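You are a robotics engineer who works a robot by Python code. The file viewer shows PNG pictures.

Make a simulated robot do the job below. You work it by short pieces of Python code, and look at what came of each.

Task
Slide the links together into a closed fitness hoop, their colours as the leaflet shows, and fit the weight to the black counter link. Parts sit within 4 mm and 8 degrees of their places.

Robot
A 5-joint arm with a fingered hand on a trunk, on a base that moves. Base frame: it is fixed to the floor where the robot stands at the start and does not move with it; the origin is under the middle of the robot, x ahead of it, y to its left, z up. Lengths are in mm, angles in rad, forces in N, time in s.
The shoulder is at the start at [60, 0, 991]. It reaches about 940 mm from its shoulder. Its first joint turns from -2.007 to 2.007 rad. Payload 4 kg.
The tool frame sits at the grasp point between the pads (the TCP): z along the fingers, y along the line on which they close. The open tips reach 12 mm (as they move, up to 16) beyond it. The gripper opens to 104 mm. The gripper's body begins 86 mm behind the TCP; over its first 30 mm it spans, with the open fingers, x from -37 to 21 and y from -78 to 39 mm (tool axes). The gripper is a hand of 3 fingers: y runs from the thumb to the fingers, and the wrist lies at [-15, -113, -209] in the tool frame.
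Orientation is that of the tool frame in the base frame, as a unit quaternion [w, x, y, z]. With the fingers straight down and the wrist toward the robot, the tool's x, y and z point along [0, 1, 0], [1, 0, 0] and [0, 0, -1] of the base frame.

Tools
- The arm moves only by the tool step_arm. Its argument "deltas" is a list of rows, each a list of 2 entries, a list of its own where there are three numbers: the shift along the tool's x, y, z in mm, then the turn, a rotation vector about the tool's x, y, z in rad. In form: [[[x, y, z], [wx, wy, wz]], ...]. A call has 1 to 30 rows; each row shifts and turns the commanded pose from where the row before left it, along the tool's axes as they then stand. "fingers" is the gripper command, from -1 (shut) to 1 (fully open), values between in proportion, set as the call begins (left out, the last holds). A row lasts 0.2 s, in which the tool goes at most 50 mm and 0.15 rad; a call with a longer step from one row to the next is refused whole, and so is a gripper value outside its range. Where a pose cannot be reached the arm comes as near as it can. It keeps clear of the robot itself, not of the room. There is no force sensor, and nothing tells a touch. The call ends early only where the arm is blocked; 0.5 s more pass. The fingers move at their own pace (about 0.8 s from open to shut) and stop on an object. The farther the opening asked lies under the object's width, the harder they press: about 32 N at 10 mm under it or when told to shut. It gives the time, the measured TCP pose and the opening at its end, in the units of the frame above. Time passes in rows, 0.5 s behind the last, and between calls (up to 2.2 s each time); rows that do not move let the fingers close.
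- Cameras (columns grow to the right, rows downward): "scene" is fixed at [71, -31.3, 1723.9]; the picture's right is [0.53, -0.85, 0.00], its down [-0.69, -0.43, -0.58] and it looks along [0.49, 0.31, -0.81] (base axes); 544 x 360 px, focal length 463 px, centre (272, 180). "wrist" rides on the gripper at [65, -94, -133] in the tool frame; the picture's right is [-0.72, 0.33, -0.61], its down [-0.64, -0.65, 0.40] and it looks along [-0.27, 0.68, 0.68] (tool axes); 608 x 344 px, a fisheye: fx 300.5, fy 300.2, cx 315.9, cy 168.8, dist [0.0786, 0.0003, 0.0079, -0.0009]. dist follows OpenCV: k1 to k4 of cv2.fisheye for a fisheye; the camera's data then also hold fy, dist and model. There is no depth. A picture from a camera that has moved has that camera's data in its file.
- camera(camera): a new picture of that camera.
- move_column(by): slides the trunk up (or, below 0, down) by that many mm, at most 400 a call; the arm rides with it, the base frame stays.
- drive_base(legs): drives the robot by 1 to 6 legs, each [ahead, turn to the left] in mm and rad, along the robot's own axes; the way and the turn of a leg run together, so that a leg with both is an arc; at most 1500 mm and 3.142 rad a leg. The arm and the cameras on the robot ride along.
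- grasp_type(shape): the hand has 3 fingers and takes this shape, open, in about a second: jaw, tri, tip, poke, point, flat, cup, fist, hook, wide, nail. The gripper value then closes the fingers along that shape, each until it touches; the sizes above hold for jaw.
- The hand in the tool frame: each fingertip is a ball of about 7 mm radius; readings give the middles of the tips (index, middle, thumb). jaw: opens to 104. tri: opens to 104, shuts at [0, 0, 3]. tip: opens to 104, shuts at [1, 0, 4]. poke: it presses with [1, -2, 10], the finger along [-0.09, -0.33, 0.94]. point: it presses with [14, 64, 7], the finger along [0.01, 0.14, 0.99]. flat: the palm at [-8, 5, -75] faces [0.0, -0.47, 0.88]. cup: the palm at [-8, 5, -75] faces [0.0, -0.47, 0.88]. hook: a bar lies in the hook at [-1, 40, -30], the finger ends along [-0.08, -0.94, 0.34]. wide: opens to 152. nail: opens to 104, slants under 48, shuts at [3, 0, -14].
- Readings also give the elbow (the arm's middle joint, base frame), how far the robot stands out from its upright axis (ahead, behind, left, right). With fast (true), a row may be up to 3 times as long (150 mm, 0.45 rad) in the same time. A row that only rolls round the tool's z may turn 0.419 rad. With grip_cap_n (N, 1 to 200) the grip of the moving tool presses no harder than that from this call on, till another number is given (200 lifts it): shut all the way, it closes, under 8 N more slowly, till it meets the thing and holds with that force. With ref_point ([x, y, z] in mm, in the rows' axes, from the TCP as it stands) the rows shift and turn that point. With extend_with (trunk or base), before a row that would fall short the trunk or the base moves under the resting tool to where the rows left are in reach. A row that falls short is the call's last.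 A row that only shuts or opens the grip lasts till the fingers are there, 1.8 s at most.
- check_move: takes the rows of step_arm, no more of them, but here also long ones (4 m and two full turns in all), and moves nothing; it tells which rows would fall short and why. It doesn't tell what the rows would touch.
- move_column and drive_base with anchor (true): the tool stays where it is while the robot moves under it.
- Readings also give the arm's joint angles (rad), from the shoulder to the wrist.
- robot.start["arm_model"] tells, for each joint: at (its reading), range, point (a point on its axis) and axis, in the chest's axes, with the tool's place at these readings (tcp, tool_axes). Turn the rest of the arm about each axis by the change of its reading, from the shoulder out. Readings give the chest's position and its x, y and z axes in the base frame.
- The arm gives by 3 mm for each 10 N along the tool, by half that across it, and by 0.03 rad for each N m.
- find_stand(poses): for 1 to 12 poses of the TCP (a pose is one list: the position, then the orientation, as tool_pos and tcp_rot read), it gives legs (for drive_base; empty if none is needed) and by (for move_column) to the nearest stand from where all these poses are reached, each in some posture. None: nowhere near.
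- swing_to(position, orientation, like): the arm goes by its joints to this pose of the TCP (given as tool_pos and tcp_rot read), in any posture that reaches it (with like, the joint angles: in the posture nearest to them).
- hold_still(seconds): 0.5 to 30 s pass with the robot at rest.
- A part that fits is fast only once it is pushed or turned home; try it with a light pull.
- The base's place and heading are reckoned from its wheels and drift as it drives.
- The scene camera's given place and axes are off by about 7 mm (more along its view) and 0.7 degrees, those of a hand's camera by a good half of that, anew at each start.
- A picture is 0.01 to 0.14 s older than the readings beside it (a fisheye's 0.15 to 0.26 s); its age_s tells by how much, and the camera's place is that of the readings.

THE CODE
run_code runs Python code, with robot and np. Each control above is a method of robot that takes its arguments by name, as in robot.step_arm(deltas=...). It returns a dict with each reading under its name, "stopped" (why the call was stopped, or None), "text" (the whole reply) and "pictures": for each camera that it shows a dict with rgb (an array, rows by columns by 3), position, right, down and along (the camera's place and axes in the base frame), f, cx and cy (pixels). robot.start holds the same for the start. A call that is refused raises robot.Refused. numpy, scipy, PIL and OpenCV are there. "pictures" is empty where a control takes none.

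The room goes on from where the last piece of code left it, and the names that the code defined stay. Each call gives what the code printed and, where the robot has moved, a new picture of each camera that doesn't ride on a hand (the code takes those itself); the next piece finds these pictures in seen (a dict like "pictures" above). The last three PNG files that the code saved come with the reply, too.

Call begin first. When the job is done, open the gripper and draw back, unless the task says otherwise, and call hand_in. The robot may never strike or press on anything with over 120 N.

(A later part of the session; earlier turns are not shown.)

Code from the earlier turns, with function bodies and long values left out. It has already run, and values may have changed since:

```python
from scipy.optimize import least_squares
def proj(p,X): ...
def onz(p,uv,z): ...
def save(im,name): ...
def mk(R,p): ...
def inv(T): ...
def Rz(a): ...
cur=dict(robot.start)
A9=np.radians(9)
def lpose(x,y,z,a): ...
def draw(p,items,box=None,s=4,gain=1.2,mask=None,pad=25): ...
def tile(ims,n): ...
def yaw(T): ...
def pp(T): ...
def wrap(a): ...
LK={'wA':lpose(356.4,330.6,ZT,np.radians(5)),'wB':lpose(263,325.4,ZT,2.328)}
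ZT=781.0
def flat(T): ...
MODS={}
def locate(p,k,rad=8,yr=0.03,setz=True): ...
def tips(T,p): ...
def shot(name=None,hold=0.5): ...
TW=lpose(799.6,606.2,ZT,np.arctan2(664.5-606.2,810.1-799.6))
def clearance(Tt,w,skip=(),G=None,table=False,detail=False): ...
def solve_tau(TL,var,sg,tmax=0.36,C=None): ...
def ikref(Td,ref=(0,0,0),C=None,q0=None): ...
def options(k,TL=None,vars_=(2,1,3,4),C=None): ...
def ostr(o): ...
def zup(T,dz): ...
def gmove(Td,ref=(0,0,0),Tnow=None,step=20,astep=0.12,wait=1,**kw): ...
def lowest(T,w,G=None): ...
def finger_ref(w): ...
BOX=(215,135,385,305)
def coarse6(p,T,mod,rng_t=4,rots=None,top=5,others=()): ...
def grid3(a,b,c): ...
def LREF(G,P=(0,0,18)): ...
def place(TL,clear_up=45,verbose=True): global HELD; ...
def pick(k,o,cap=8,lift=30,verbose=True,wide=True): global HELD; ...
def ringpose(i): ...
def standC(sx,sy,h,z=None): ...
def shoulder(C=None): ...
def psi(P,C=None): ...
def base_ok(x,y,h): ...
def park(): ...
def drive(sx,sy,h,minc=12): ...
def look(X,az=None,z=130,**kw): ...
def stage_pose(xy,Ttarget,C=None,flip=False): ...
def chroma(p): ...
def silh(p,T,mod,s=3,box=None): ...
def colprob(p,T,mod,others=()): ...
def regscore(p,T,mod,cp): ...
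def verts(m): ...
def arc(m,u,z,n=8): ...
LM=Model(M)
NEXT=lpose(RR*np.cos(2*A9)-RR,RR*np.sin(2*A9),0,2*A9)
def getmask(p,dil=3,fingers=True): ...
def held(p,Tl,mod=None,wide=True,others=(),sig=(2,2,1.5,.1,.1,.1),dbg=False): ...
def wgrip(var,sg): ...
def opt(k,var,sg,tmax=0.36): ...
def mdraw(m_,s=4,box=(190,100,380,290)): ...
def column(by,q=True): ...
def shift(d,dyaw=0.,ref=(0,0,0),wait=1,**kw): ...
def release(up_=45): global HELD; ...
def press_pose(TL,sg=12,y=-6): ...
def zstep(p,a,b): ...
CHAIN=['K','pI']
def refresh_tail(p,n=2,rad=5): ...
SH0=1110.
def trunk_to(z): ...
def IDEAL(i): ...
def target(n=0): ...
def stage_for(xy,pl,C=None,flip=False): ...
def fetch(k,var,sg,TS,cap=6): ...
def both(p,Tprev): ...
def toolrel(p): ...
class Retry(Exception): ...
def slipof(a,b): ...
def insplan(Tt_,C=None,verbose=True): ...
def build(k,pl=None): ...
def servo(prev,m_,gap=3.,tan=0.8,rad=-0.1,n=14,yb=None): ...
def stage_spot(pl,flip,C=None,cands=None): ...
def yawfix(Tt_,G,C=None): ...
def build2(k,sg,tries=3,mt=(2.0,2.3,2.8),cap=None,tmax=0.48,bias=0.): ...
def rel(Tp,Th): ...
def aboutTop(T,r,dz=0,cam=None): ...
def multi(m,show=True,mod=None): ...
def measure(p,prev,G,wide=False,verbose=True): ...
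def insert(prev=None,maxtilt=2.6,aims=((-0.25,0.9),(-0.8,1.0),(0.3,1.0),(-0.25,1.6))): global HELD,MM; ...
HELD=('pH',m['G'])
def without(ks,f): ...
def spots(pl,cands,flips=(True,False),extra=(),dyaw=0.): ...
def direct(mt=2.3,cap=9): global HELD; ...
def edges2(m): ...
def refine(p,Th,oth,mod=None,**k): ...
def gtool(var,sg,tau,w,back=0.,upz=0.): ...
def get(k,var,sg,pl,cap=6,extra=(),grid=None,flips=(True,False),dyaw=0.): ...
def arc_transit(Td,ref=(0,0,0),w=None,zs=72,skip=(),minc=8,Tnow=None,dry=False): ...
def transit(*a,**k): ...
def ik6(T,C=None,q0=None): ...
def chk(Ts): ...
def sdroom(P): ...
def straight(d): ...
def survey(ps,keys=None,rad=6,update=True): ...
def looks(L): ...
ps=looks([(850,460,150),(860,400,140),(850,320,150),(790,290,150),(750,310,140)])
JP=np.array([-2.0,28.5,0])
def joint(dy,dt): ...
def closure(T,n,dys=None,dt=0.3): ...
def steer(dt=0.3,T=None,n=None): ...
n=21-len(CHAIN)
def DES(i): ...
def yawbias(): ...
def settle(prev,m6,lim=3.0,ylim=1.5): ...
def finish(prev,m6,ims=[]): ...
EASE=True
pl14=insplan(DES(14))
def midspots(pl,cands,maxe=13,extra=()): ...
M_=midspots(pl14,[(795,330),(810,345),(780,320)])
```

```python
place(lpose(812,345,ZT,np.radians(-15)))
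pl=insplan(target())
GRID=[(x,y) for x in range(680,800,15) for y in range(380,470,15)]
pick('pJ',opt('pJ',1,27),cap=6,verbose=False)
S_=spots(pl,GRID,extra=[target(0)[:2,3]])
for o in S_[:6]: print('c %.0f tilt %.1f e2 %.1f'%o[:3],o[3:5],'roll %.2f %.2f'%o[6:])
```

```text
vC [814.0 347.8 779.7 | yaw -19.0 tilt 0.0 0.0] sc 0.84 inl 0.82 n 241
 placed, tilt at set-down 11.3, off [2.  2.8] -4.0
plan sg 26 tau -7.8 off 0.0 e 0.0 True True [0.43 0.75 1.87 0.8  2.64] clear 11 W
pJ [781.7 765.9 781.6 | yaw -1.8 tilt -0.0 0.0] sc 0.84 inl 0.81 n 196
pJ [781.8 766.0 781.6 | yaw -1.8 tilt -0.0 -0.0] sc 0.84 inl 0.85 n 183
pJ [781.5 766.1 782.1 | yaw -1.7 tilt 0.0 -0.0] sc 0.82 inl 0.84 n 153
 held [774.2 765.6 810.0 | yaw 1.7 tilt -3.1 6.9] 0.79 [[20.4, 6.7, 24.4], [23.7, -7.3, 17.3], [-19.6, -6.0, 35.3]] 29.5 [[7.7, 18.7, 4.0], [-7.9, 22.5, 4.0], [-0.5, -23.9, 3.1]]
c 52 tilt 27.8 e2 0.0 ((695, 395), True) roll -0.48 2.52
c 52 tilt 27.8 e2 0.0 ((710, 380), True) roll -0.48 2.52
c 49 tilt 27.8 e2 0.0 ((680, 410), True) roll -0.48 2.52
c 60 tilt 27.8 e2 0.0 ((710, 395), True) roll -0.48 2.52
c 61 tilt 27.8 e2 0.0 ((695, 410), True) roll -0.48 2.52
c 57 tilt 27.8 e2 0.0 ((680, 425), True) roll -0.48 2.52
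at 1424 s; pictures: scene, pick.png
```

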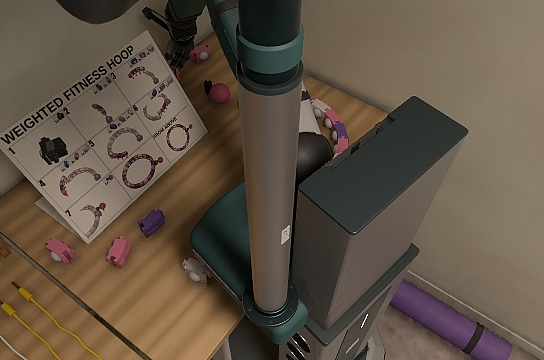

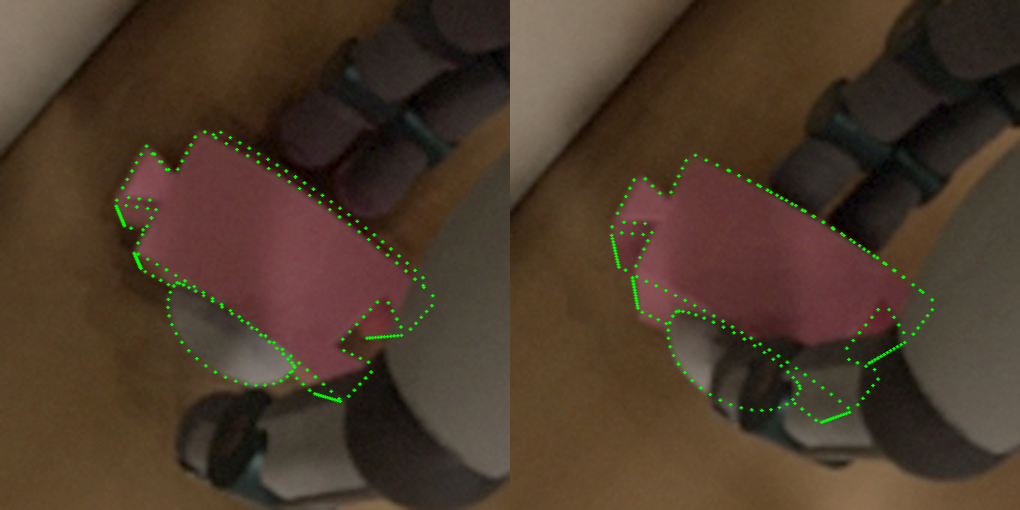

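```python
p=shot(hold=1.5); T,inf=held(p,p['Tt']@HELD[1],wide=True); print(pp(T),inf['sc'],tips(T,p),cur['grip_width'],cur['fingertips']); HELD=('pJ',inv(p['Tt'])@T)
save(draw(p,[(T,LM)],BOX,4,2.2),'v.png')
M_=midspots(pl,[(710,400),(720,420)],maxe=14)
for o in M_[:6]: print('c %.0f tilt %.1f dtau %.1f'%o[:3],o[3:5])
```

```text
[772.4 763.9 810.1 | yaw 1.7 tilt -6.1 9.8] 0.78 [[22.4, 6.9, 26.0], [24.7, -6.7, 18.4], [-19.9, -6.3, 34.9]] 29.5 [[7.7, 20.1, 3.7], [-7.9, 22.5, 4.0], [-0.3, -24.4, 2.6]]
c 34 tilt 4.0 dtau 14.0 ((720, 420), np.float64(-170.0))
c 43 tilt 10.6 dtau 11.9 ((720, 420), np.float64(-160.0))
c 35 tilt 11.2 dtau 11.5 ((710, 400), np.float64(-160.0))
c 26 tilt 2.7 dtau 16.6 ((720, 420), np.float64(-180.0))
at 1426 s; pictures: scene, v.png
```

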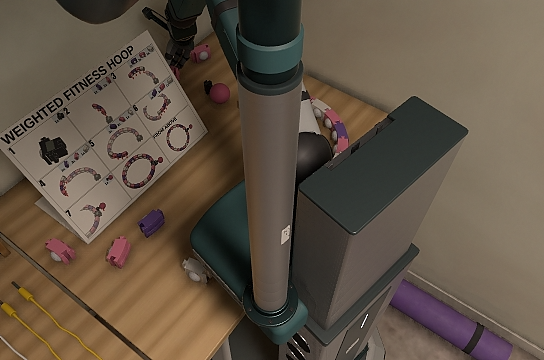

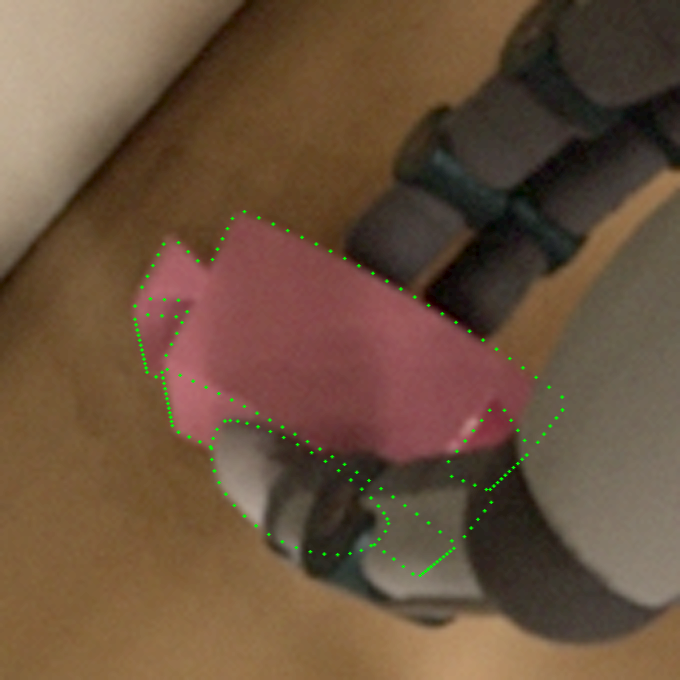

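```python
place(M_[1][5])
print([ostr(o) for o in options('pJ') if o['c']>0])
get('pJ',2,26,pl,grid=[(x,y) for x in range(700,760,15) for y in range(400,450,15)])
```

```text
pJ [721.7 420.8 781.0 | yaw -165.9 tilt -0.0 0.0] sc 0.9 inl 0.9 n 119
 placed, tilt at set-down 10.6, off [1.7 0.8] -5.9
['V2 s24 t6 e0.0 c38(vC) ro0.5', 'V2 s27 t5 e0.0 c38(vC) ro0.5', 'V1 s24 t10 e0.1 c65(vC) ro-2.5', 'V1 s15 t18 e0.1 c62(vC) ro-2.4', 'V1 s27 t8 e0.1 c66(vC) ro-2.5']
pJ [720.9 420.9 782.0 | yaw -165.2 tilt -0.0 -0.1] sc 0.72 inl 0.76 n 195
pJ [721.6 420.0 779.9 | yaw -165.6 tilt -0.0 0.0] sc 0.61 inl 0.73 n 156
pJ [721.9 419.2 780.1 | yaw -165.4 tilt -0.1 0.0] sc 0.65 inl 0.71 n 153
 held [721.3 419.2 810.4 | yaw -163.9 tilt 0.6 -2.7] 0.65 [[-27.1, -7.0, 14.0], [-25.9, 8.7, 12.6], [19.3, 2.0, 34.3]] 36.3 [[7.8, 24.8, 3.9], [-8.0, 23.9, 4.0], [-0.1, -26.0, 2.9]]
spot c 55 tilt 12.2 e2 0.0 ((700, 400), True) roll 2.56 2.52
pJ [702.3 405.9 781.4 | yaw 73.2 tilt -0.1 -0.0] sc 0.77 inl 0.79 n 213
 placed, tilt at set-down 12.2, off [2.3 5.9] -4.5
at 1462 s; pictures: scene, pick.png
```

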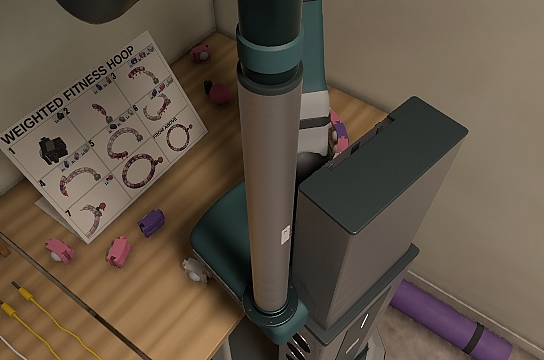

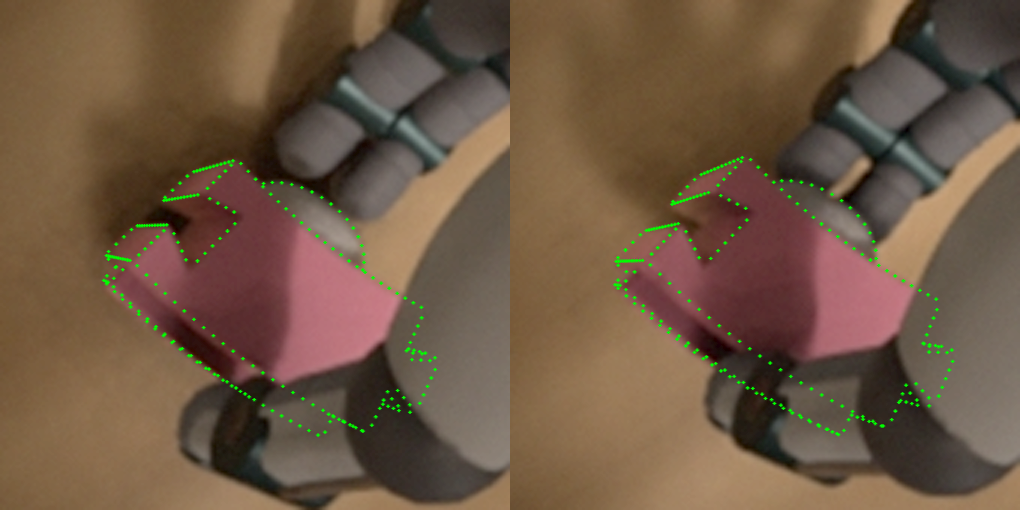

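```python
print(onz(ps[0],(296/2,52/2),ZT+28.5) if False else '', proj(ps[0],TW[:3,3]+[0,0,0]), pp(TW))
build2('pJ',26,tries=3,cap=9,mt=(2.5,2.6,2.8))
```

```text
[[153.052  36.336]] [799.6 606.2 781.0 | yaw 79.8 tilt 0.0 0.0]
build pJ staged yaw 73.2 tau -6.1 off 0.0
pJ [701.9 405.9 782.4 | yaw 73.9 tilt -0.0 -0.1] sc 0.78 inl 0.78 n 215
pJ [701.9 406.4 782.5 | yaw 72.2 tilt -0.0 0.0] sc 0.74 inl 0.63 n 164
pJ [702.4 406.0 782.4 | yaw 72.3 tilt -0.0 0.0] sc 0.73 inl 0.64 n 154
 held [701.8 407.9 812.1 | yaw 72.2 tilt -0.8 -5.1] 0.74 [[-27.0, -7.8, 14.3], [-25.9, 9.3, 16.6], [19.5, -2.4, 33.6]] 35.6 [[8.5, 24.6, 3.8], [-8.8, 23.7, 3.8], [0.3, -25.4, 3.0]]
  yawfix -5.3
 insert tilt 1.9 True q [0.43 0.65 1.87 0.93 2.65] clear 10 W
  slot-tab: rad 2.86 tan 0.42 up 10.78 | tilt 2.5 -1.4 yaw -0.9 | prev 823.1 516.7 59.3 0.69 | held 0.75 | w 35.7 | old [ 2.6  0.7 10.2]
restage tilt 3.3 want 80.7 cmd 80.7
pJ [702.8 406.2 781.1 | yaw 75.7 tilt 0.0 -0.0] sc 0.8 inl 0.74 n 240
 placed, tilt at set-down 6.4, off [0.5 0.4] -4.9
build pJ staged yaw 75.7 tau -6.9 off 0.0
pJ [703.7 406.3 782.3 | yaw 76.4 tilt -0.0 -0.1] sc 0.77 inl 0.77 n 220
pJ [703.1 406.1 782.6 | yaw 75.6 tilt -0.0 0.0] sc 0.76 inl 0.7 n 160
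pJ [703.4 406.3 782.2 | yaw 74.8 tilt 0.0 -0.0] sc 0.7 inl 0.7 n 145
 held [704.1 407.8 811.2 | yaw 75.4 tilt -0.4 -3.7] 0.76 [[-26.2, -7.8, 13.2], [-25.8, 9.4, 16.2], [18.3, -3.0, 34.9]] 36.6 [[8.5, 24.2, 4.6], [-9.0, 23.7, 3.8], [0.3, -24.8, 2.1]]
  yawfix -1.1
 insert tilt 0.3 True q [0.43 0.65 1.89 0.89 2.67] clear 10 W
  slot-tab: rad -0.38 tan -0.76 up 9.01 | tilt 1.2 -0.3 yaw -1.1 | prev 823.4 516.4 59.0 0.74 | held 0.74 | w 35.1 | old [-0.7 -0.7  9. ]
  slot-tab: rad 1.19 tan 0.60 up 2.63 | tilt 0.8 -1.0 yaw 0.7 | prev 823.3 516.9 59.2 0.72 | held 0.77 | w 35.2 | old [1.1 0.8 2.4]
  slot-tab: rad -0.61 tan -0.20 up 2.75 | tilt -0.2 -1.2 yaw -3.6 | prev 822.9 516.6 59.1 0.72 | held 0.74 | w 35.1 | old [-0.8  0.1  2.5]
  slot-tab: rad -0.48 tan 1.02 up 2.14 | tilt -0.3 -2.2 yaw 0.5 | prev 822.8 517.1 59.1 0.71 | held 0.76 | w 34.4 | old [-0.7  1.2  2. ]
  slot-tab: rad -0.35 tan 1.61 up 3.16 | tilt -0.4 -1.8 yaw -0.6 | prev 822.6 516.8 59.1 0.71 | held 0.76 | w 34.9 | old [-0.4  1.6  3.3]
  slot-tab: rad -0.70 tan 1.03 up 3.13 | tilt -0.1 -1.6 yaw -1.8 | prev 822.5 516.8 59.2 0.70 | held 0.73 | w 35.0 | old [-0.7  1.1  2.9]
  slot-tab: rad -0.47 tan 1.06 up -2.69 | tilt 0.4 -2.0 yaw -1.5 | prev 822.7 517.4 59.0 0.71 | held 0.73 | w 34.9 | old [-0.6  1.1 -3. ]
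   slip 0.6 rot 0.7
  slot-tab: rad -0.47 tan 1.49 up -5.89 | tilt 0.6 -1.5 yaw 0.5 | prev 822.8 517.3 58.5 0.72 | held 0.72 | w 35.9 | old [-0.7  1.6 -6.1]
   slip 1.2 rot 0.7
  slot-tab: rad -0.22 tan 1.16 up -9.85 | tilt -0.7 -2.5 yaw 0.5 | prev 822.3 518.1 58.3 0.70 | held 0.71 | w 34.8 | old [ -0.4   1.5 -10.1]
   slip 1.6 rot 1.1
  slot-tab: rad -0.02 tan 0.06 up -19.71 | tilt -0.3 -2.0 yaw -0.4 | prev 821.7 516.7 57.9 0.74 | held 0.72 | w 35.2 | old [ -0.1   0.4 -20. ]
   slip 1.2 rot 0.5
  slot-tab: rad 0.72 tan -0.19 up -37.14 | tilt 0.3 -1.3 yaw -0.8 | prev 821.8 516.2 58.2 0.79 | held 0.83 | w 35.8 | old [  0.5  -0.  -37.7]
  ease by [ 8.5 -0.1] 0.4
  slot-tab: rad 0.70 tan -0.65 up -36.43 | tilt 0.3 -1.1 yaw -0.2 | prev 824.2 516.8 57.5 0.79 | held 0.81 | w 36.0 | old [  0.5  -0.4 -36.9]
 joint wB-pJ [0.3 -1.0 0.0 | yaw 2.2 tilt 0.0 0.0] z 1.7 | vs ideal [3.5 3.1 0.0 | yaw 1.0 tilt 0.0 0.0]
 vs wanted [0.9 4.4 0.0 | yaw 1.0 tilt
at 1511 s; pictures: scene, pick.png, ins.png
```

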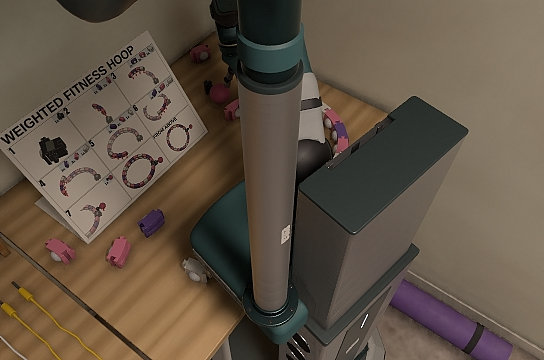

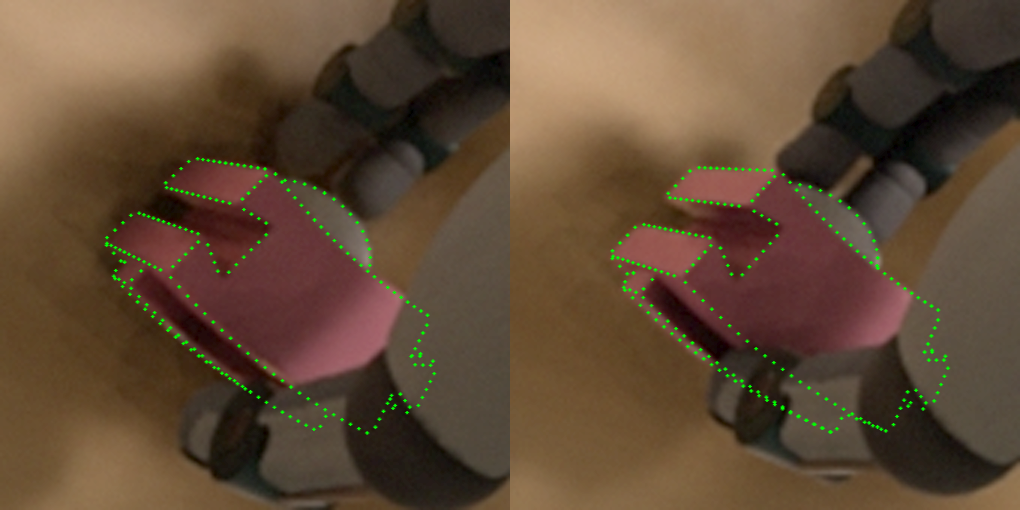

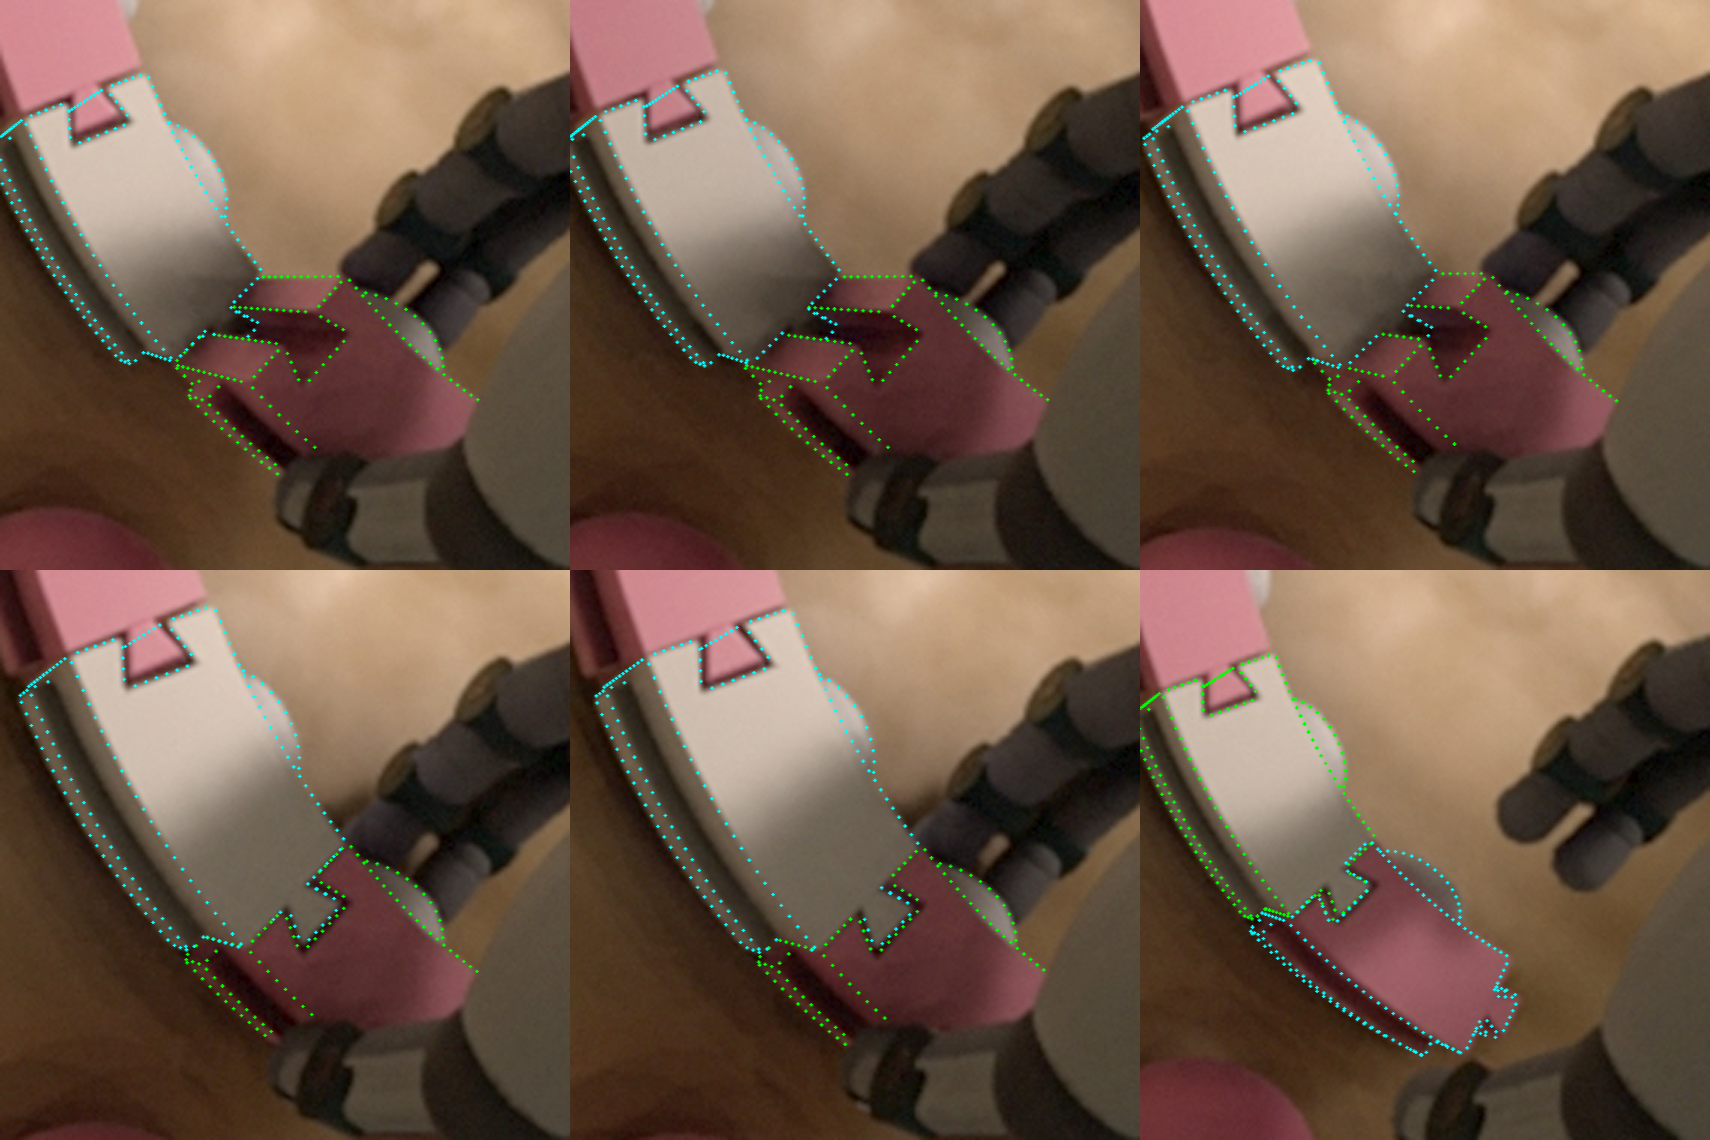

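```python
pl=insplan(target())
GRID=[(x,y) for x in range(720,820,20) for y in range(340,440,20)]
get('vC',2,27,pl,grid=GRID,dyaw=np.radians(4))
build2('vC',26,tries=3,cap=9,mt=(2.5,2.6,2.8),bias=np.radians(-4))
```

```text
plan sg 26 tau -12.8 off 0.0 e 0.0 True True [0.36 0.74 1.91 0.83 2.4 ] clear 40 room
vC [814.1 347.6 781.4 | yaw -19.8 tilt 0.0 -0.0] sc 0.87 inl 0.76 n 166
vC [813.8 347.8 780.7 | yaw -19.4 tilt 0.0 -0.0] sc 0.9 inl 0.7 n 130
vC [814.4 347.6 781.1 | yaw -19.9 tilt 0.0 -0.0] sc 0.9 inl 0.72 n 123
 held [814.9 347.5 810.9 | yaw -18.7 tilt 0.7 -2.6] 0.92 [[-27.6, -9.5, 15.5], [-26.1, 8.4, 13.1], [18.6, 3.8, 35.6]] 37.9 [[9.4, 26.8, 4.1], [-8.6, 24.8, 3.0], [0.9, -24.6, 2.7]]
spot c 56 tilt 18.0 e2 1.1 ((780, 340), False) roll -0.88 -0.94
vC [784.2 329.6 780.9 | yaw -96.2 tilt 0.0 0.1] sc 0.82 inl 0.72 n 243
 placed, tilt at set-down 18.0, off [  4.2 -10.4] -0.5
build vC staged yaw -96.2 tau -15.3 off 0.0
Traceback (most recent call last):
  File "code90", line 13, in build2
    pick(k,o,cap=cap,verbose=False); G=HELD[1]; dy=yawfix(zup(target(),H),G); print('  yawfix %.1f'%np.degrees(dy))
    ~~~~^^^^^^^^^^^^^^^^^^^^^^^^^^^
  File "code55", line 22, in pick
    transit(g(LK[k],w,4.5,42),finger_ref(w),w=w,skip=(k,),zs=72 if np.linalg.norm(est()[:2,3]-LK[k][:2,3])>30 else 40)
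    ~~~~~~~^^^^^^^^^^^^^^^^^^^^^^^^^^^^^^^^^^^^^^^^^^^^^^^^^^^^^^^^^^^^^^^^^^^^^^^^^^^^^^^^^^^^^^^^^^^^^^^^^^^^^^^^^^^
  File "code124", line 40, in transit
    try: return _transit(*a,**k)
                ~~~~~~~~^^^^^^^^
  File "code51", line 22, in transit
    if not ok: raise Exception('transit unreachable %s e=%.1f'%(q,e))
               ^^^^^^^^^^^^^^^^^^^^^^^^^^^^^^^^^^^^^^^^^^^^^^^^^^^^^^
Exception: transit unreachable [ 0.778  0.332  2.544 -0.062 -0.959] e=0.0
at 1537 s; pictures: scene, pick.png
```

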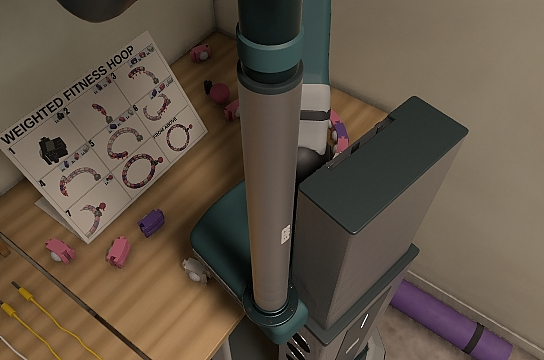

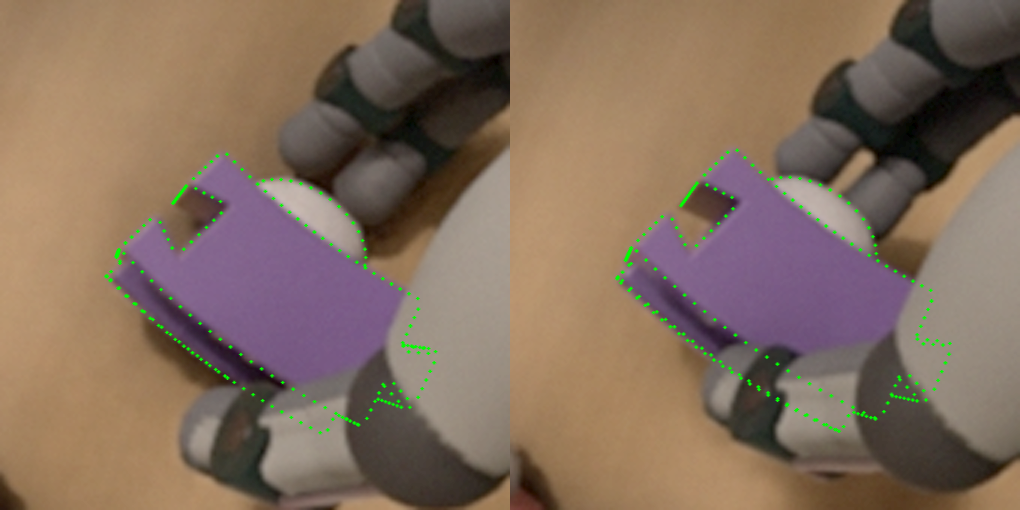

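```python
build2('vC',28,tries=1,cap=9,mt=(2.6,2.6,2.8),bias=np.radians(-2))
```

```text
build vC staged yaw -96.2 tau -12.4 off 0.0
vC [784.4 329.4 780.1 | yaw -96.0 tilt -0.0 0.1] sc 0.81 inl 0.84 n 221
vC [784.1 330.0 780.1 | yaw -95.9 tilt 0.1 0.1] sc 0.82 inl 0.71 n 159
vC [785.1 329.8 780.2 | yaw -95.9 tilt 0.1 0.1] sc 0.81 inl 0.73 n 150
 held [784.1 329.5 810.2 | yaw -98.8 tilt -0.8 -3.5] 0.8 [[-25.9, -8.8, 12.2], [-26.7, 8.7, 15.5], [19.1, -3.2, 35.7]] 36.1 [[9.1, 25.0, 3.8], [-8.7, 25.6, 4.4], [-0.3, -25.2, 2.7]]
  yawfix 3.0
 insert tilt 1.1 True q [0.36 0.62 1.94 0.9  2.37] clear 39 room
  slot-tab: rad -0.16 tan 0.97 up 10.12 | tilt -1.4 -0.6 yaw 2.0 | prev 778.3 537.1 75.3 0.77 | held 0.82 | w 35.5 | old [-0.3  1.  10.6]
  slot-tab: rad -1.16 tan 0.40 up 3.93 | tilt -1.6 -0.2 yaw 1.2 | prev 777.9 537.3 74.6 0.71 | held 0.81 | w 35.5 | old [-1.3  0.6  3.6]
  slot-tab: rad -0.45 tan 1.33 up 2.92 | tilt -1.8 -0.1 yaw 1.3 | prev 778.2 537.5 74.8 0.75 | held 0.82 | w 35.5 | old [-0.5  1.3  3. ]
  slot-tab: rad 0.83 tan 1.14 up -0.66 | tilt -1.7 -3.1 yaw -0.0 | prev 777.8 537.1 74.6 0.70 | held 0.78 | w 35.1 | old [ 0.5  1.4 -1.6]
   slip 1.9 rot 3.0
  missed; lift
  slot-tab: rad 1.19 tan 1.48 up 9.02 | tilt -2.3 -3.6 yaw 1.0 | prev 778.2 536.8 74.3 0.78 | held 0.78 | w 34.4 | old [1.1 1.6 9.2]
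  slot-tab: rad 0.32 tan -1.07 up 7.28 | tilt -1.5 -1.1 yaw 0.0 | prev 778.1 537.5 74.7 0.75 | held 0.79 | w 34.4 | old [ 0.1 -0.8  7.1]
  slot-tab: rad -0.04 tan -0.19 up 3.61 | tilt -1.1 -1.0 yaw -0.3 | prev 778.1 537.0 74.6 0.74 | held 0.79 | w 34.6 | old [-0.1 -0.1  3.4]
  slot-tab: rad -1.09 tan 1.80 up 2.05 | tilt 0.1 -0.8 yaw -0.3 | prev 778.4 537.2 74.6 0.76 | held 0.77 | w 34.6 | old [-1.3  1.9  2.1]
  slot-tab: rad -0.49 tan 0.83 up 3.12 | tilt 0.6 -1.3 yaw 0.3 | prev 778.5 537.3 74.7 0.77 | held 0.77 | w 34.2 | old [-0.7  1.   2.9]
  slot-tab: rad 0.49 tan -0.03 up -0.51 | tilt -3.3 -2.3 yaw 1.2 | prev 778.4 537.1 74.7 0.74 | held 0.78 | w 33.9 | old [ 0.3  0.2 -0.6]
   slip 1.8 rot 4.0
  missed; lift
  slot-tab: rad -0.92 tan 0.85 up 7.30 | tilt 0.5 -1.5 yaw 0.9 | prev 778.4 537.3 74.7 0.78 | held 0.79 | w 33.9 | old [-0.9  0.7  7.2]
  slot-tab: rad 0.16 tan 1.70 up 2.89 | tilt 0.6 -1.7 yaw 0.8 | prev 778.5 537.4 74.8 0.73 | held 0.78 | w 33.9 | old [0.1 1.8 2.7]
  slot-tab: rad -0.25 tan 1.62 up 3.11 | tilt 0.6 -1.5 yaw 1.2 | prev 778.4 537.4 74.4 0.74 | held 0.78 | w 33.8 | old [-0.3  1.6  3.2]
  slot-tab: rad 0.46 tan 0.33 up 3.61 | tilt 0.5 -2.2 yaw 0.5 | prev 778.9 537.1 74.7 0.74 | held 0.77 | w 33.2 | old [0.3 0.4 3.6]
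  slot-tab: rad 0.54 tan 0.43 up 3.55 | tilt 0.6 -2.0 yaw 0.6 | prev 779.0 537.0 74.7 0.74 | held 0.78 | w 33.2 | old [0.5 0.5 3.5]
  slot-tab: rad 0.59 tan 0.35 up 3.60 | tilt 0.6 -2.2 yaw 0.5 | prev 778.9 537.0 74.7 0.74 | held 0.77 | w 33.2 | old [0.5 0.4 3.6]
  slot-tab: rad 0.59 tan 0.34 up 4.64 | tilt -1.3 -2.1 yaw 1.7 | prev 778.8 537.4 74.5 0.74 | held 0.80 | w 33.5 | old [0.4 0.5 4.5]
  slot-tab: rad 1.34 tan 0.49 up 2.61 | tilt -1.5 -1.6 yaw 0.1 | prev 778.0 536.6 75.0 0.73 | held 0.78 | w 33.5 | old [1.3 0.5 2.6]
  slot-tab: rad 0.39 tan 1.46 up 2.07 | tilt -1.3 -1.6 yaw -0.1 | prev 778.2 536.4 74.6 0.74 | held 0.80 | w 33.5 | old [0.4 1.5 2.2]
  slot-tab: rad -0.30 tan -0.30 up -0.68 | tilt -7.0 -2.2 yaw -0.7 | prev 778.5 536.9 74.4 0.73 | held 0.78 | w 33.6 | old [-0.7  0.5 -0.5]
   slip 2.6 rot 5.6
  missed; lift
  slot-tab: rad -0.06 tan 0.50 up 7.67 | tilt -2.8 -2.2 yaw -0.4 | prev 777.3 537.4 74.7 0.78 | held 0.79 | w 33.6 | old [-0.1  0.3  7.7]
  slot-tab: rad 0.66 tan 0.51 up 7.45 | tilt -0.4 0.5 yaw -0.2 | prev 778.3 536.9 74.8 0.76 | held 0.80 | w 33.6 | old [0.5 0.7 7.2]
  slot-tab: rad 0.38 tan -0.01 up 3.92 | tilt -0.1 0.3 yaw 0.3 | prev 777.4 537.6 74.6 0.75 | held 0.80 | w 33.6 | old [0.2 0.1 3.9]
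  slot-tab: rad -0.72 tan 1.38 up 3.67 | tilt -0.3 0.1 yaw 0.3 | prev 778.3 537.3 74.7 0.76 | held 0.79 | w 33.6 | old [-0.8  1.5  3.8]
  slot-tab: rad -0.79 tan 1.50 up -3.33 | tilt 0.2 0.4 yaw 0.0 | prev 778.2 537.2 74.8 0.76 | held 0.78 | w 33.6 | old [-0.9  1.6 -3.4]
   slip 0.2 rot 0.6
  slot-tab: rad -0.77 tan 1.87 up -6.90 | tilt 0.5 0.4 yaw -0.3 | prev 778.3 537.4 75.0 0.75 | held 0.77 | w 33.6 | old [-0.8  1.9 -6.9]
   slip 0.4 rot 0.9
  slot-tab: rad -0.39 tan 1.18 up -12.08 | tilt -0.5 -0.1 yaw 0.2 | prev 778.3 537.4 75.0 0.75 | held 0.77 | w 33.6 | old [ -0.7   1.8 -12. ]
   slip 0.2 rot 0.3
  slot-tab: rad -0.44 tan 1.62 up -21.93 | tilt 0.2 0.1 yaw -0.0 | prev 777.9 537.1 75.1 0.75 | held 0.74 | w 33.6 | old [ -0.4   1.9 -22.2]
   slip 0.2 rot 0.5
  slot-tab: rad -0.70 tan 0.26 up -37.51 | tilt -0.1 1.1 yaw 0.5 | prev 778.0 537.6 74.7 0.79 | held 0.83 | w 33.6 | old [ -0.7   1.  -38.2]
  ease by [ 4.3 -2.5] 0.7
  slot-tab: rad 0.02 tan -0.28 up -36.57 | tilt -0.2 0.1 yaw 0.0 | prev 779.8 536.8 76.1 0.76 | held 0.84 | w 33.6 | old [ -0.2  -0.  -36.7]
 joint pJ-vC [-0.1 -0.4 0.0 | yaw -0.3 tilt 0.0 0.0] z -0.4 | vs ideal [3.4 0.1 0.0 | yaw -0.0 tilt 0.0 0.0]
 vs wanted [1.2 1.7 0.0 | yaw -0.0 tilt
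at 1592 s; pictures: scene, pick.png, ins.png
```

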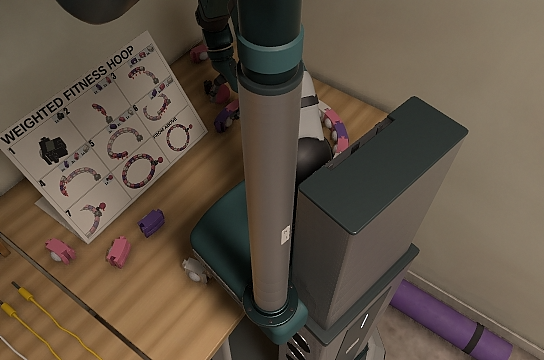

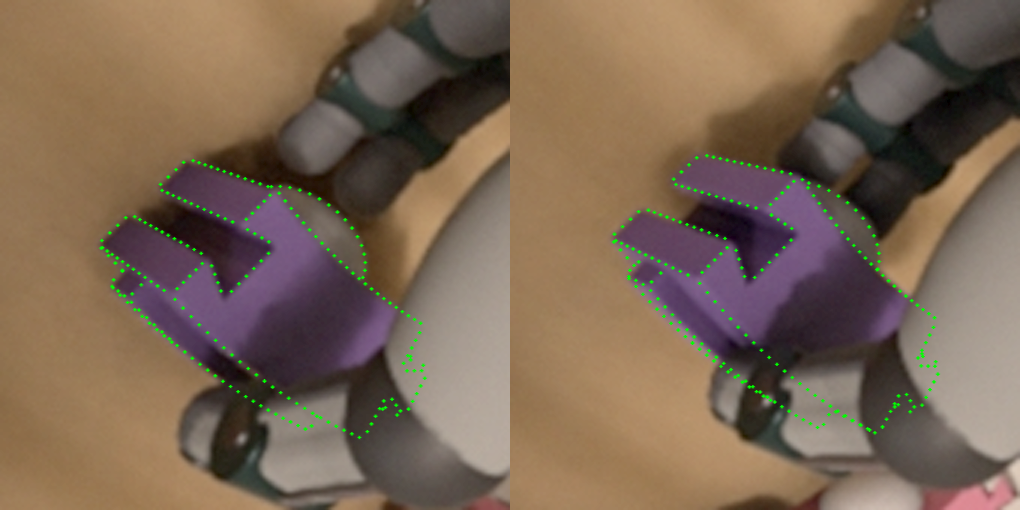

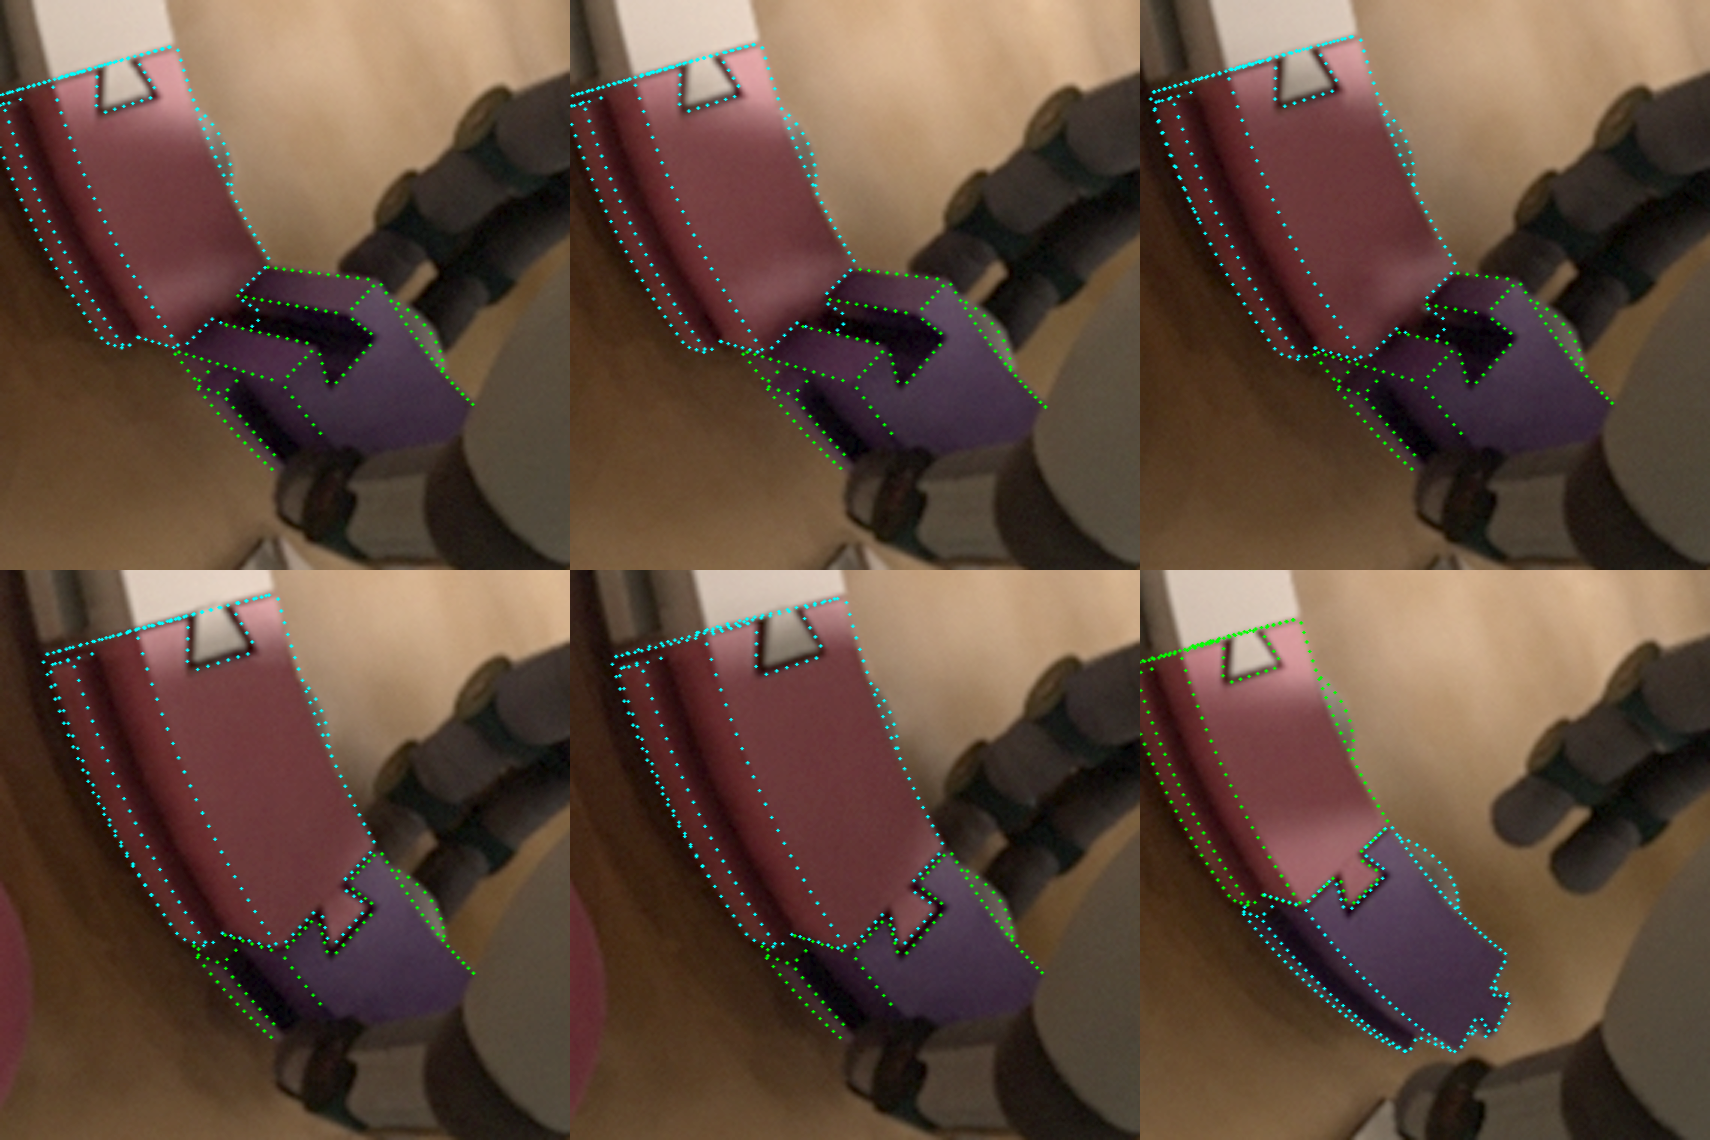

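```python
for st in [(495,190,75),(555,50,75),(570,100,70),(590,20,50),(600,-40,40),(610,-100,30),(150,130,60),(100,150,45),(60,100,45),(200,200,80)]:
    C=standC(*st); print(st,'room %.0f'%base_ok(C[0,3],C[1,3],yaw(C)))
    for i in ((15,16,17,18) if st[0]>400 else (17,18,19)):
        print('  #',i,'delta %.0f'%np.degrees((yaw(DES(i))-psi(DES(i)[:2,3],C)+np.pi/2)%np.pi-np.pi/2),end=' '); insplan(DES(i),C)
```

```text
(495, 190, 75) room 29
  # 15 delta 50 plan sg 28 tau -18.0 off 0.0 e 0.0 True True [0.31 0.72 1.97 0.83 2.15] clear 16 room
  # 16 delta 64 plan sg 28 tau -22.9 off 3.1 e 4.7 True True [0.27 0.7  2.04 0.84 1.85] clear 27 room
  # 17 delta 79 plan sg 28 tau -22.9 off 8.3 e 12.4 True True [0.26 0.64 2.21 0.68 1.53] clear 38 room
  # 18 delta -83 plan sg 28 tau 22.9 off 9.2 e 5.7 False False [ 0.29  0.63  2.9  -0.83  1.33] clear -0 room
(555, 50, 75) room -12
  # 15 delta 36 plan sg 26 tau -11.7 off 0.0 e 0.0 True True [0.03 0.87 1.61 0.98 2.45] clear 16 room
  # 16 delta 50 plan sg 28 tau -17.1 off 0.0 e 0.0 True True [-0.03  0.84  1.7   0.98  2.18] clear 24 room
  # 17 delta 64 plan sg 28 tau -22.9 off 3.0 e 4.2 True True [-0.06  0.82  1.76  1.    1.87] clear 25 room
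  # 18 delta 80 plan sg 28 tau -22.9 off 8.6 e 12.0 True True [-0.07  0.74  1.95  0.84  1.54] clear 68 room
(570, 100, 70) room -17
  # 15 delta 36 plan sg 26 tau -11.7 off 0.0 e 0.0 True True [-0.06  0.77  1.83  0.86  2.45] clear 16 room
  # 16 delta 49 plan sg 28 tau -16.8 off 0.0 e 0.0 True True [-0.12  0.74  1.91  0.86  2.19] clear 24 room
  # 17 delta 63 plan sg 28 tau -22.9 off 2.6 e 3.9 True True [-0.16  0.74  1.96  0.89  1.89] clear 25 room
  # 18 delta 78 plan sg 28 tau -22.9 off 7.9 e 11.6 True True [-0.18  0.67  2.13  0.74  1.56] clear 67 room
(590, 20, 50) room -14
  # 15 delta 32 plan sg 26 tau -9.7 off 0.0 e 0.0 True True [-0.5   0.9   1.54  1.    2.54] clear 16 room
  # 16 delta 45 plan sg 28 tau -14.1 off 0.0 e 0.0 True True [-0.56  0.86  1.64  0.97  2.28] clear 28 room
  # 17 delta 59 plan sg 28 tau -22.9 off 1.1 e 1.5 True True [-0.6   0.87  1.65  1.07  1.98] clear 24 room
  # 18 delta 75 plan sg 28 tau -22.9 off 6.7 e 9.4 True True [-0.62  0.79  1.84  0.93  1.66] clear 64 room
(600, -40, 40) room -14
  # 15 delta 30 plan sg 26 tau -8.8 off 0.0 e 0.0 True True [-0.72  1.04  1.26  1.14  2.58] clear 16 room
  # 16 delta 44 plan sg 27 tau -14.2 off 0.0 e 0.0 True True [-0.77  1.    1.35  1.14  2.31] clear 25 room
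  # 17 delta 58 plan sg 28 tau -22.9 off 0.4 e 0.6 True True [-0.8   1.    1.38  1.22  2.02] clear 25 room
  # 18 delta 73 plan sg 28 tau -22.9 off 6.2 e 8.5 True True [-0.83  0.9   1.58  1.08  1.69] clear 63 room
(610, -100, 30) room -16
  # 15 delta 28 plan sg 26 tau -8.2 off 0.0 e 0.0 True True [-0.92  1.23  0.86  1.34  2.62] clear 16 room
  # 16 delta 42 plan sg 27 tau -13.4 off 0.0 e 0.0 True True [-0.97  1.17  1.    1.31  2.34] clear 26 room
  # 17 delta 57 plan sg 28 tau -22.5 off 0.0 e 0.0 True True [-1.01  1.16  1.03  1.4   2.05] clear 26 room
  # 18 delta 73 plan sg 28 tau -22.9 off 5.9 e 7.9 True True [-1.03  1.05  1.28  1.24  1.72] clear 62 room
(150, 130, 60) room 72
  # 17 delta -69 plan sg 28 tau 22.9 off 1.8 e 1.6 True True [0.49 0.79 1.9  0.01 1.17] clear 60 room
  # 18 delta -48 plan sg 26 tau 14.0 off 0.0 e 0.0 True True [0.54 0.75 1.92 0.12 0.78] clear 41 room
  # 19 delta -25 plan sg 26 tau 5.8 off 0.0 e 0.0 True True [0.61 0.73 1.92 0.22 0.39] clear 21 room
(100, 150, 45) room 17
  # 17 delta -64 plan sg 28 tau 22.2 off 0.0 e 0.0 True True [0.3  0.84 1.76 0.1  1.08] clear 67 room
  # 18 delta -43 plan sg 26 tau 12.0 off 0.0 e 0.0 True True [0.35 0.81 1.77 0.24 0.71] clear 49 room
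  # 19 delta -20 plan sg 26 tau 4.6 off 0.0 e 0.0 True True [0.42 0.8  1.76 0.31 0.31] clear 25 room
(60, 100, 45) room 70
  # 17 delta -66 plan sg 28 tau 22.9 off 0.8 e 0.7 True True [0.26 0.96 1.51 0.22 1.13] clear 62 room
  # 18 delta -45 plan sg 26 tau 13.2 off 0.0 e 0.0 True True [0.31 0.93 1.53 0.35 0.75] clear 45 room
  # 19 delta -23 plan sg 26 tau 5.5 off 0.0 e 0.0 True True [0.36 0.91 1.53 0.43 0.37] clear 22 room
(200, 200, 80) room 51
  # 17 delta -65 plan sg 28 tau 22.4 off 0.0 e 0.0 True True [ 0.91  0.68  2.17 -0.15  1.09] clear 66 room
  # 18 delta -44 plan sg 26 tau 11.8 off 0.0 e 0.0 True True [0.97 0.64 2.18 0.   0.7 ] clear 50 room
  # 19 delta -20 plan sg 26 tau 4.2 off 0.0 e 0.0 True True [1.05 0.62 2.17 0.08 0.29] clear 27 room
at 1592 s; pictures: none, as the robot has not moved
```

```python
for sg in (0,3,6):
  for w in (104,90,80):
    o=opt('pF',1,sg,0.45); T=LK['pF']@gtool(1,o['sg'],o['tau'],w,4.5,0); F,q,e,ok=ikref(T,finger_ref(w))
    print(sg,w,'tau %.1f'%np.degrees(o['tau']),'%.1f %s'%clearance(F,w,('pF',),detail=True),'self %.1f'%clearance(F,w,[k for k in LK if k!='pF']+['W']),'low %.1f'%lowest(F,w),q.round(2),ok)
```

```text
0 104 tau -8.7 14.5 room self 5.3 low 1.6 [ 0.39  1.03  1.41  0.04 -0.26] True
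0 90 tau -8.7 11.4 room self 5.3 low 1.7 [ 0.39  1.04  1.38  0.06 -0.25] True
0 80 tau -8.7 9.2 room self 5.3 low 1.7 [ 0.39  1.05  1.35  0.07 -0.25] True
3 104 tau -7.8 12.7 room self 5.3 low 1.8 [ 0.39  1.03  1.36  0.14 -0.25] True
3 90 tau -7.8 9.7 room self 5.3 low 1.8 [ 0.39  1.05  1.33  0.16 -0.25] True
3 80 tau -7.8 7.5 room self 5.3 low 1.8 [ 0.39  1.07  1.3   0.17 -0.24] True
6 104 tau -6.9 10.9 room self 5.4 low 1.9 [ 0.39  1.05  1.31  0.24 -0.24] True
6 90 tau -6.9 7.9 room self 5.4 low 1.9 [ 0.39  1.07  1.27  0.25 -0.24] True
6 80 tau -6.9 5.8 room self 5.4 low 1.9 [ 0.39  1.08  1.24  0.27 -0.24] True
at 1592 s; pictures: none, as the robot has not moved
```

```python
k='pF'; o=opt(k,1,3,0.45); w=104; g=lambda TL,b,u: TL@gtool(1,o['sg'],o['tau'],w,b,u); ref=finger_ref(w)
print([clearance(g(LK[k],b,1),w,(k,),detail=True) for b in (4.5,-15,-35)])
transit(g(LK[k],4.5,45),ref,w=w,skip=(k,)); p=shot(); T,inf=locate(p,k,rad=10,yr=0.15); assert inf['sc']>0.5; LK[k]=flat(T)
gmove(g(LK[k],4.5,12),ref,p['Tt'],step=10); p=shot(); T,inf=locate(p,k,rad=4); LK[k]=flat(T); print(tips(T,p))
gmove(g(LK[k],4.0,0.8),ref,p['Tt'],step=5); p=shot(); T,inf=locate(p,k,rad=4); print(tips(T,p)); im1=draw(p,[(T,LM)],(150,40,450,340),3,2)
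gmove(g(LK[k],-10,0.8),ref,p['Tt'],step=3); p=shot(); LK[k]=LK[k]@lpose(-10,0,0,0); T,inf=locate(p,k,rad=8,yr=0.15); print(tips(T,p))
save(tile([im1,draw(p,[(T,LM)],(150,40,450,340),3,2)],2),'v.png')
```

```text
[(np.float64(12.783813066810808), 'room'), (np.float64(30.853834728171933), 'room'), (np.float64(29.83394049570213), 'W')]
pF [919.5 762.2 780.5 | yaw 63.6 tilt 0.1 0.0] sc 0.64 inl 0.75 n 227
pF [918.6 762.5 782.1 | yaw 64.3 tilt 0.0 0.0] sc 0.58 inl 0.77 n 171
[[29.1, 7.5, 20.8], [29.8, -10.3, 21.7], [-86.9, 0.8, 29.4]]
pF [918.9 761.4 782.3 | yaw 63.7 tilt -0.0 0.0] sc 0.61 inl 0.82 n 125
[[27.9, 8.1, 10.8], [28.7, -9.6, 11.7], [-88.1, 0.1, 18.5]]
pF [914.4 750.7 781.4 | yaw 72.7 tilt -0.0 0.0] sc 0.62 inl 0.75 n 117
[[27.8, 6.8, 10.5], [25.8, -10.8, 11.5], [-88.0, 17.2, 18.3]]
at 1604 s; pictures: scene, v.png
```

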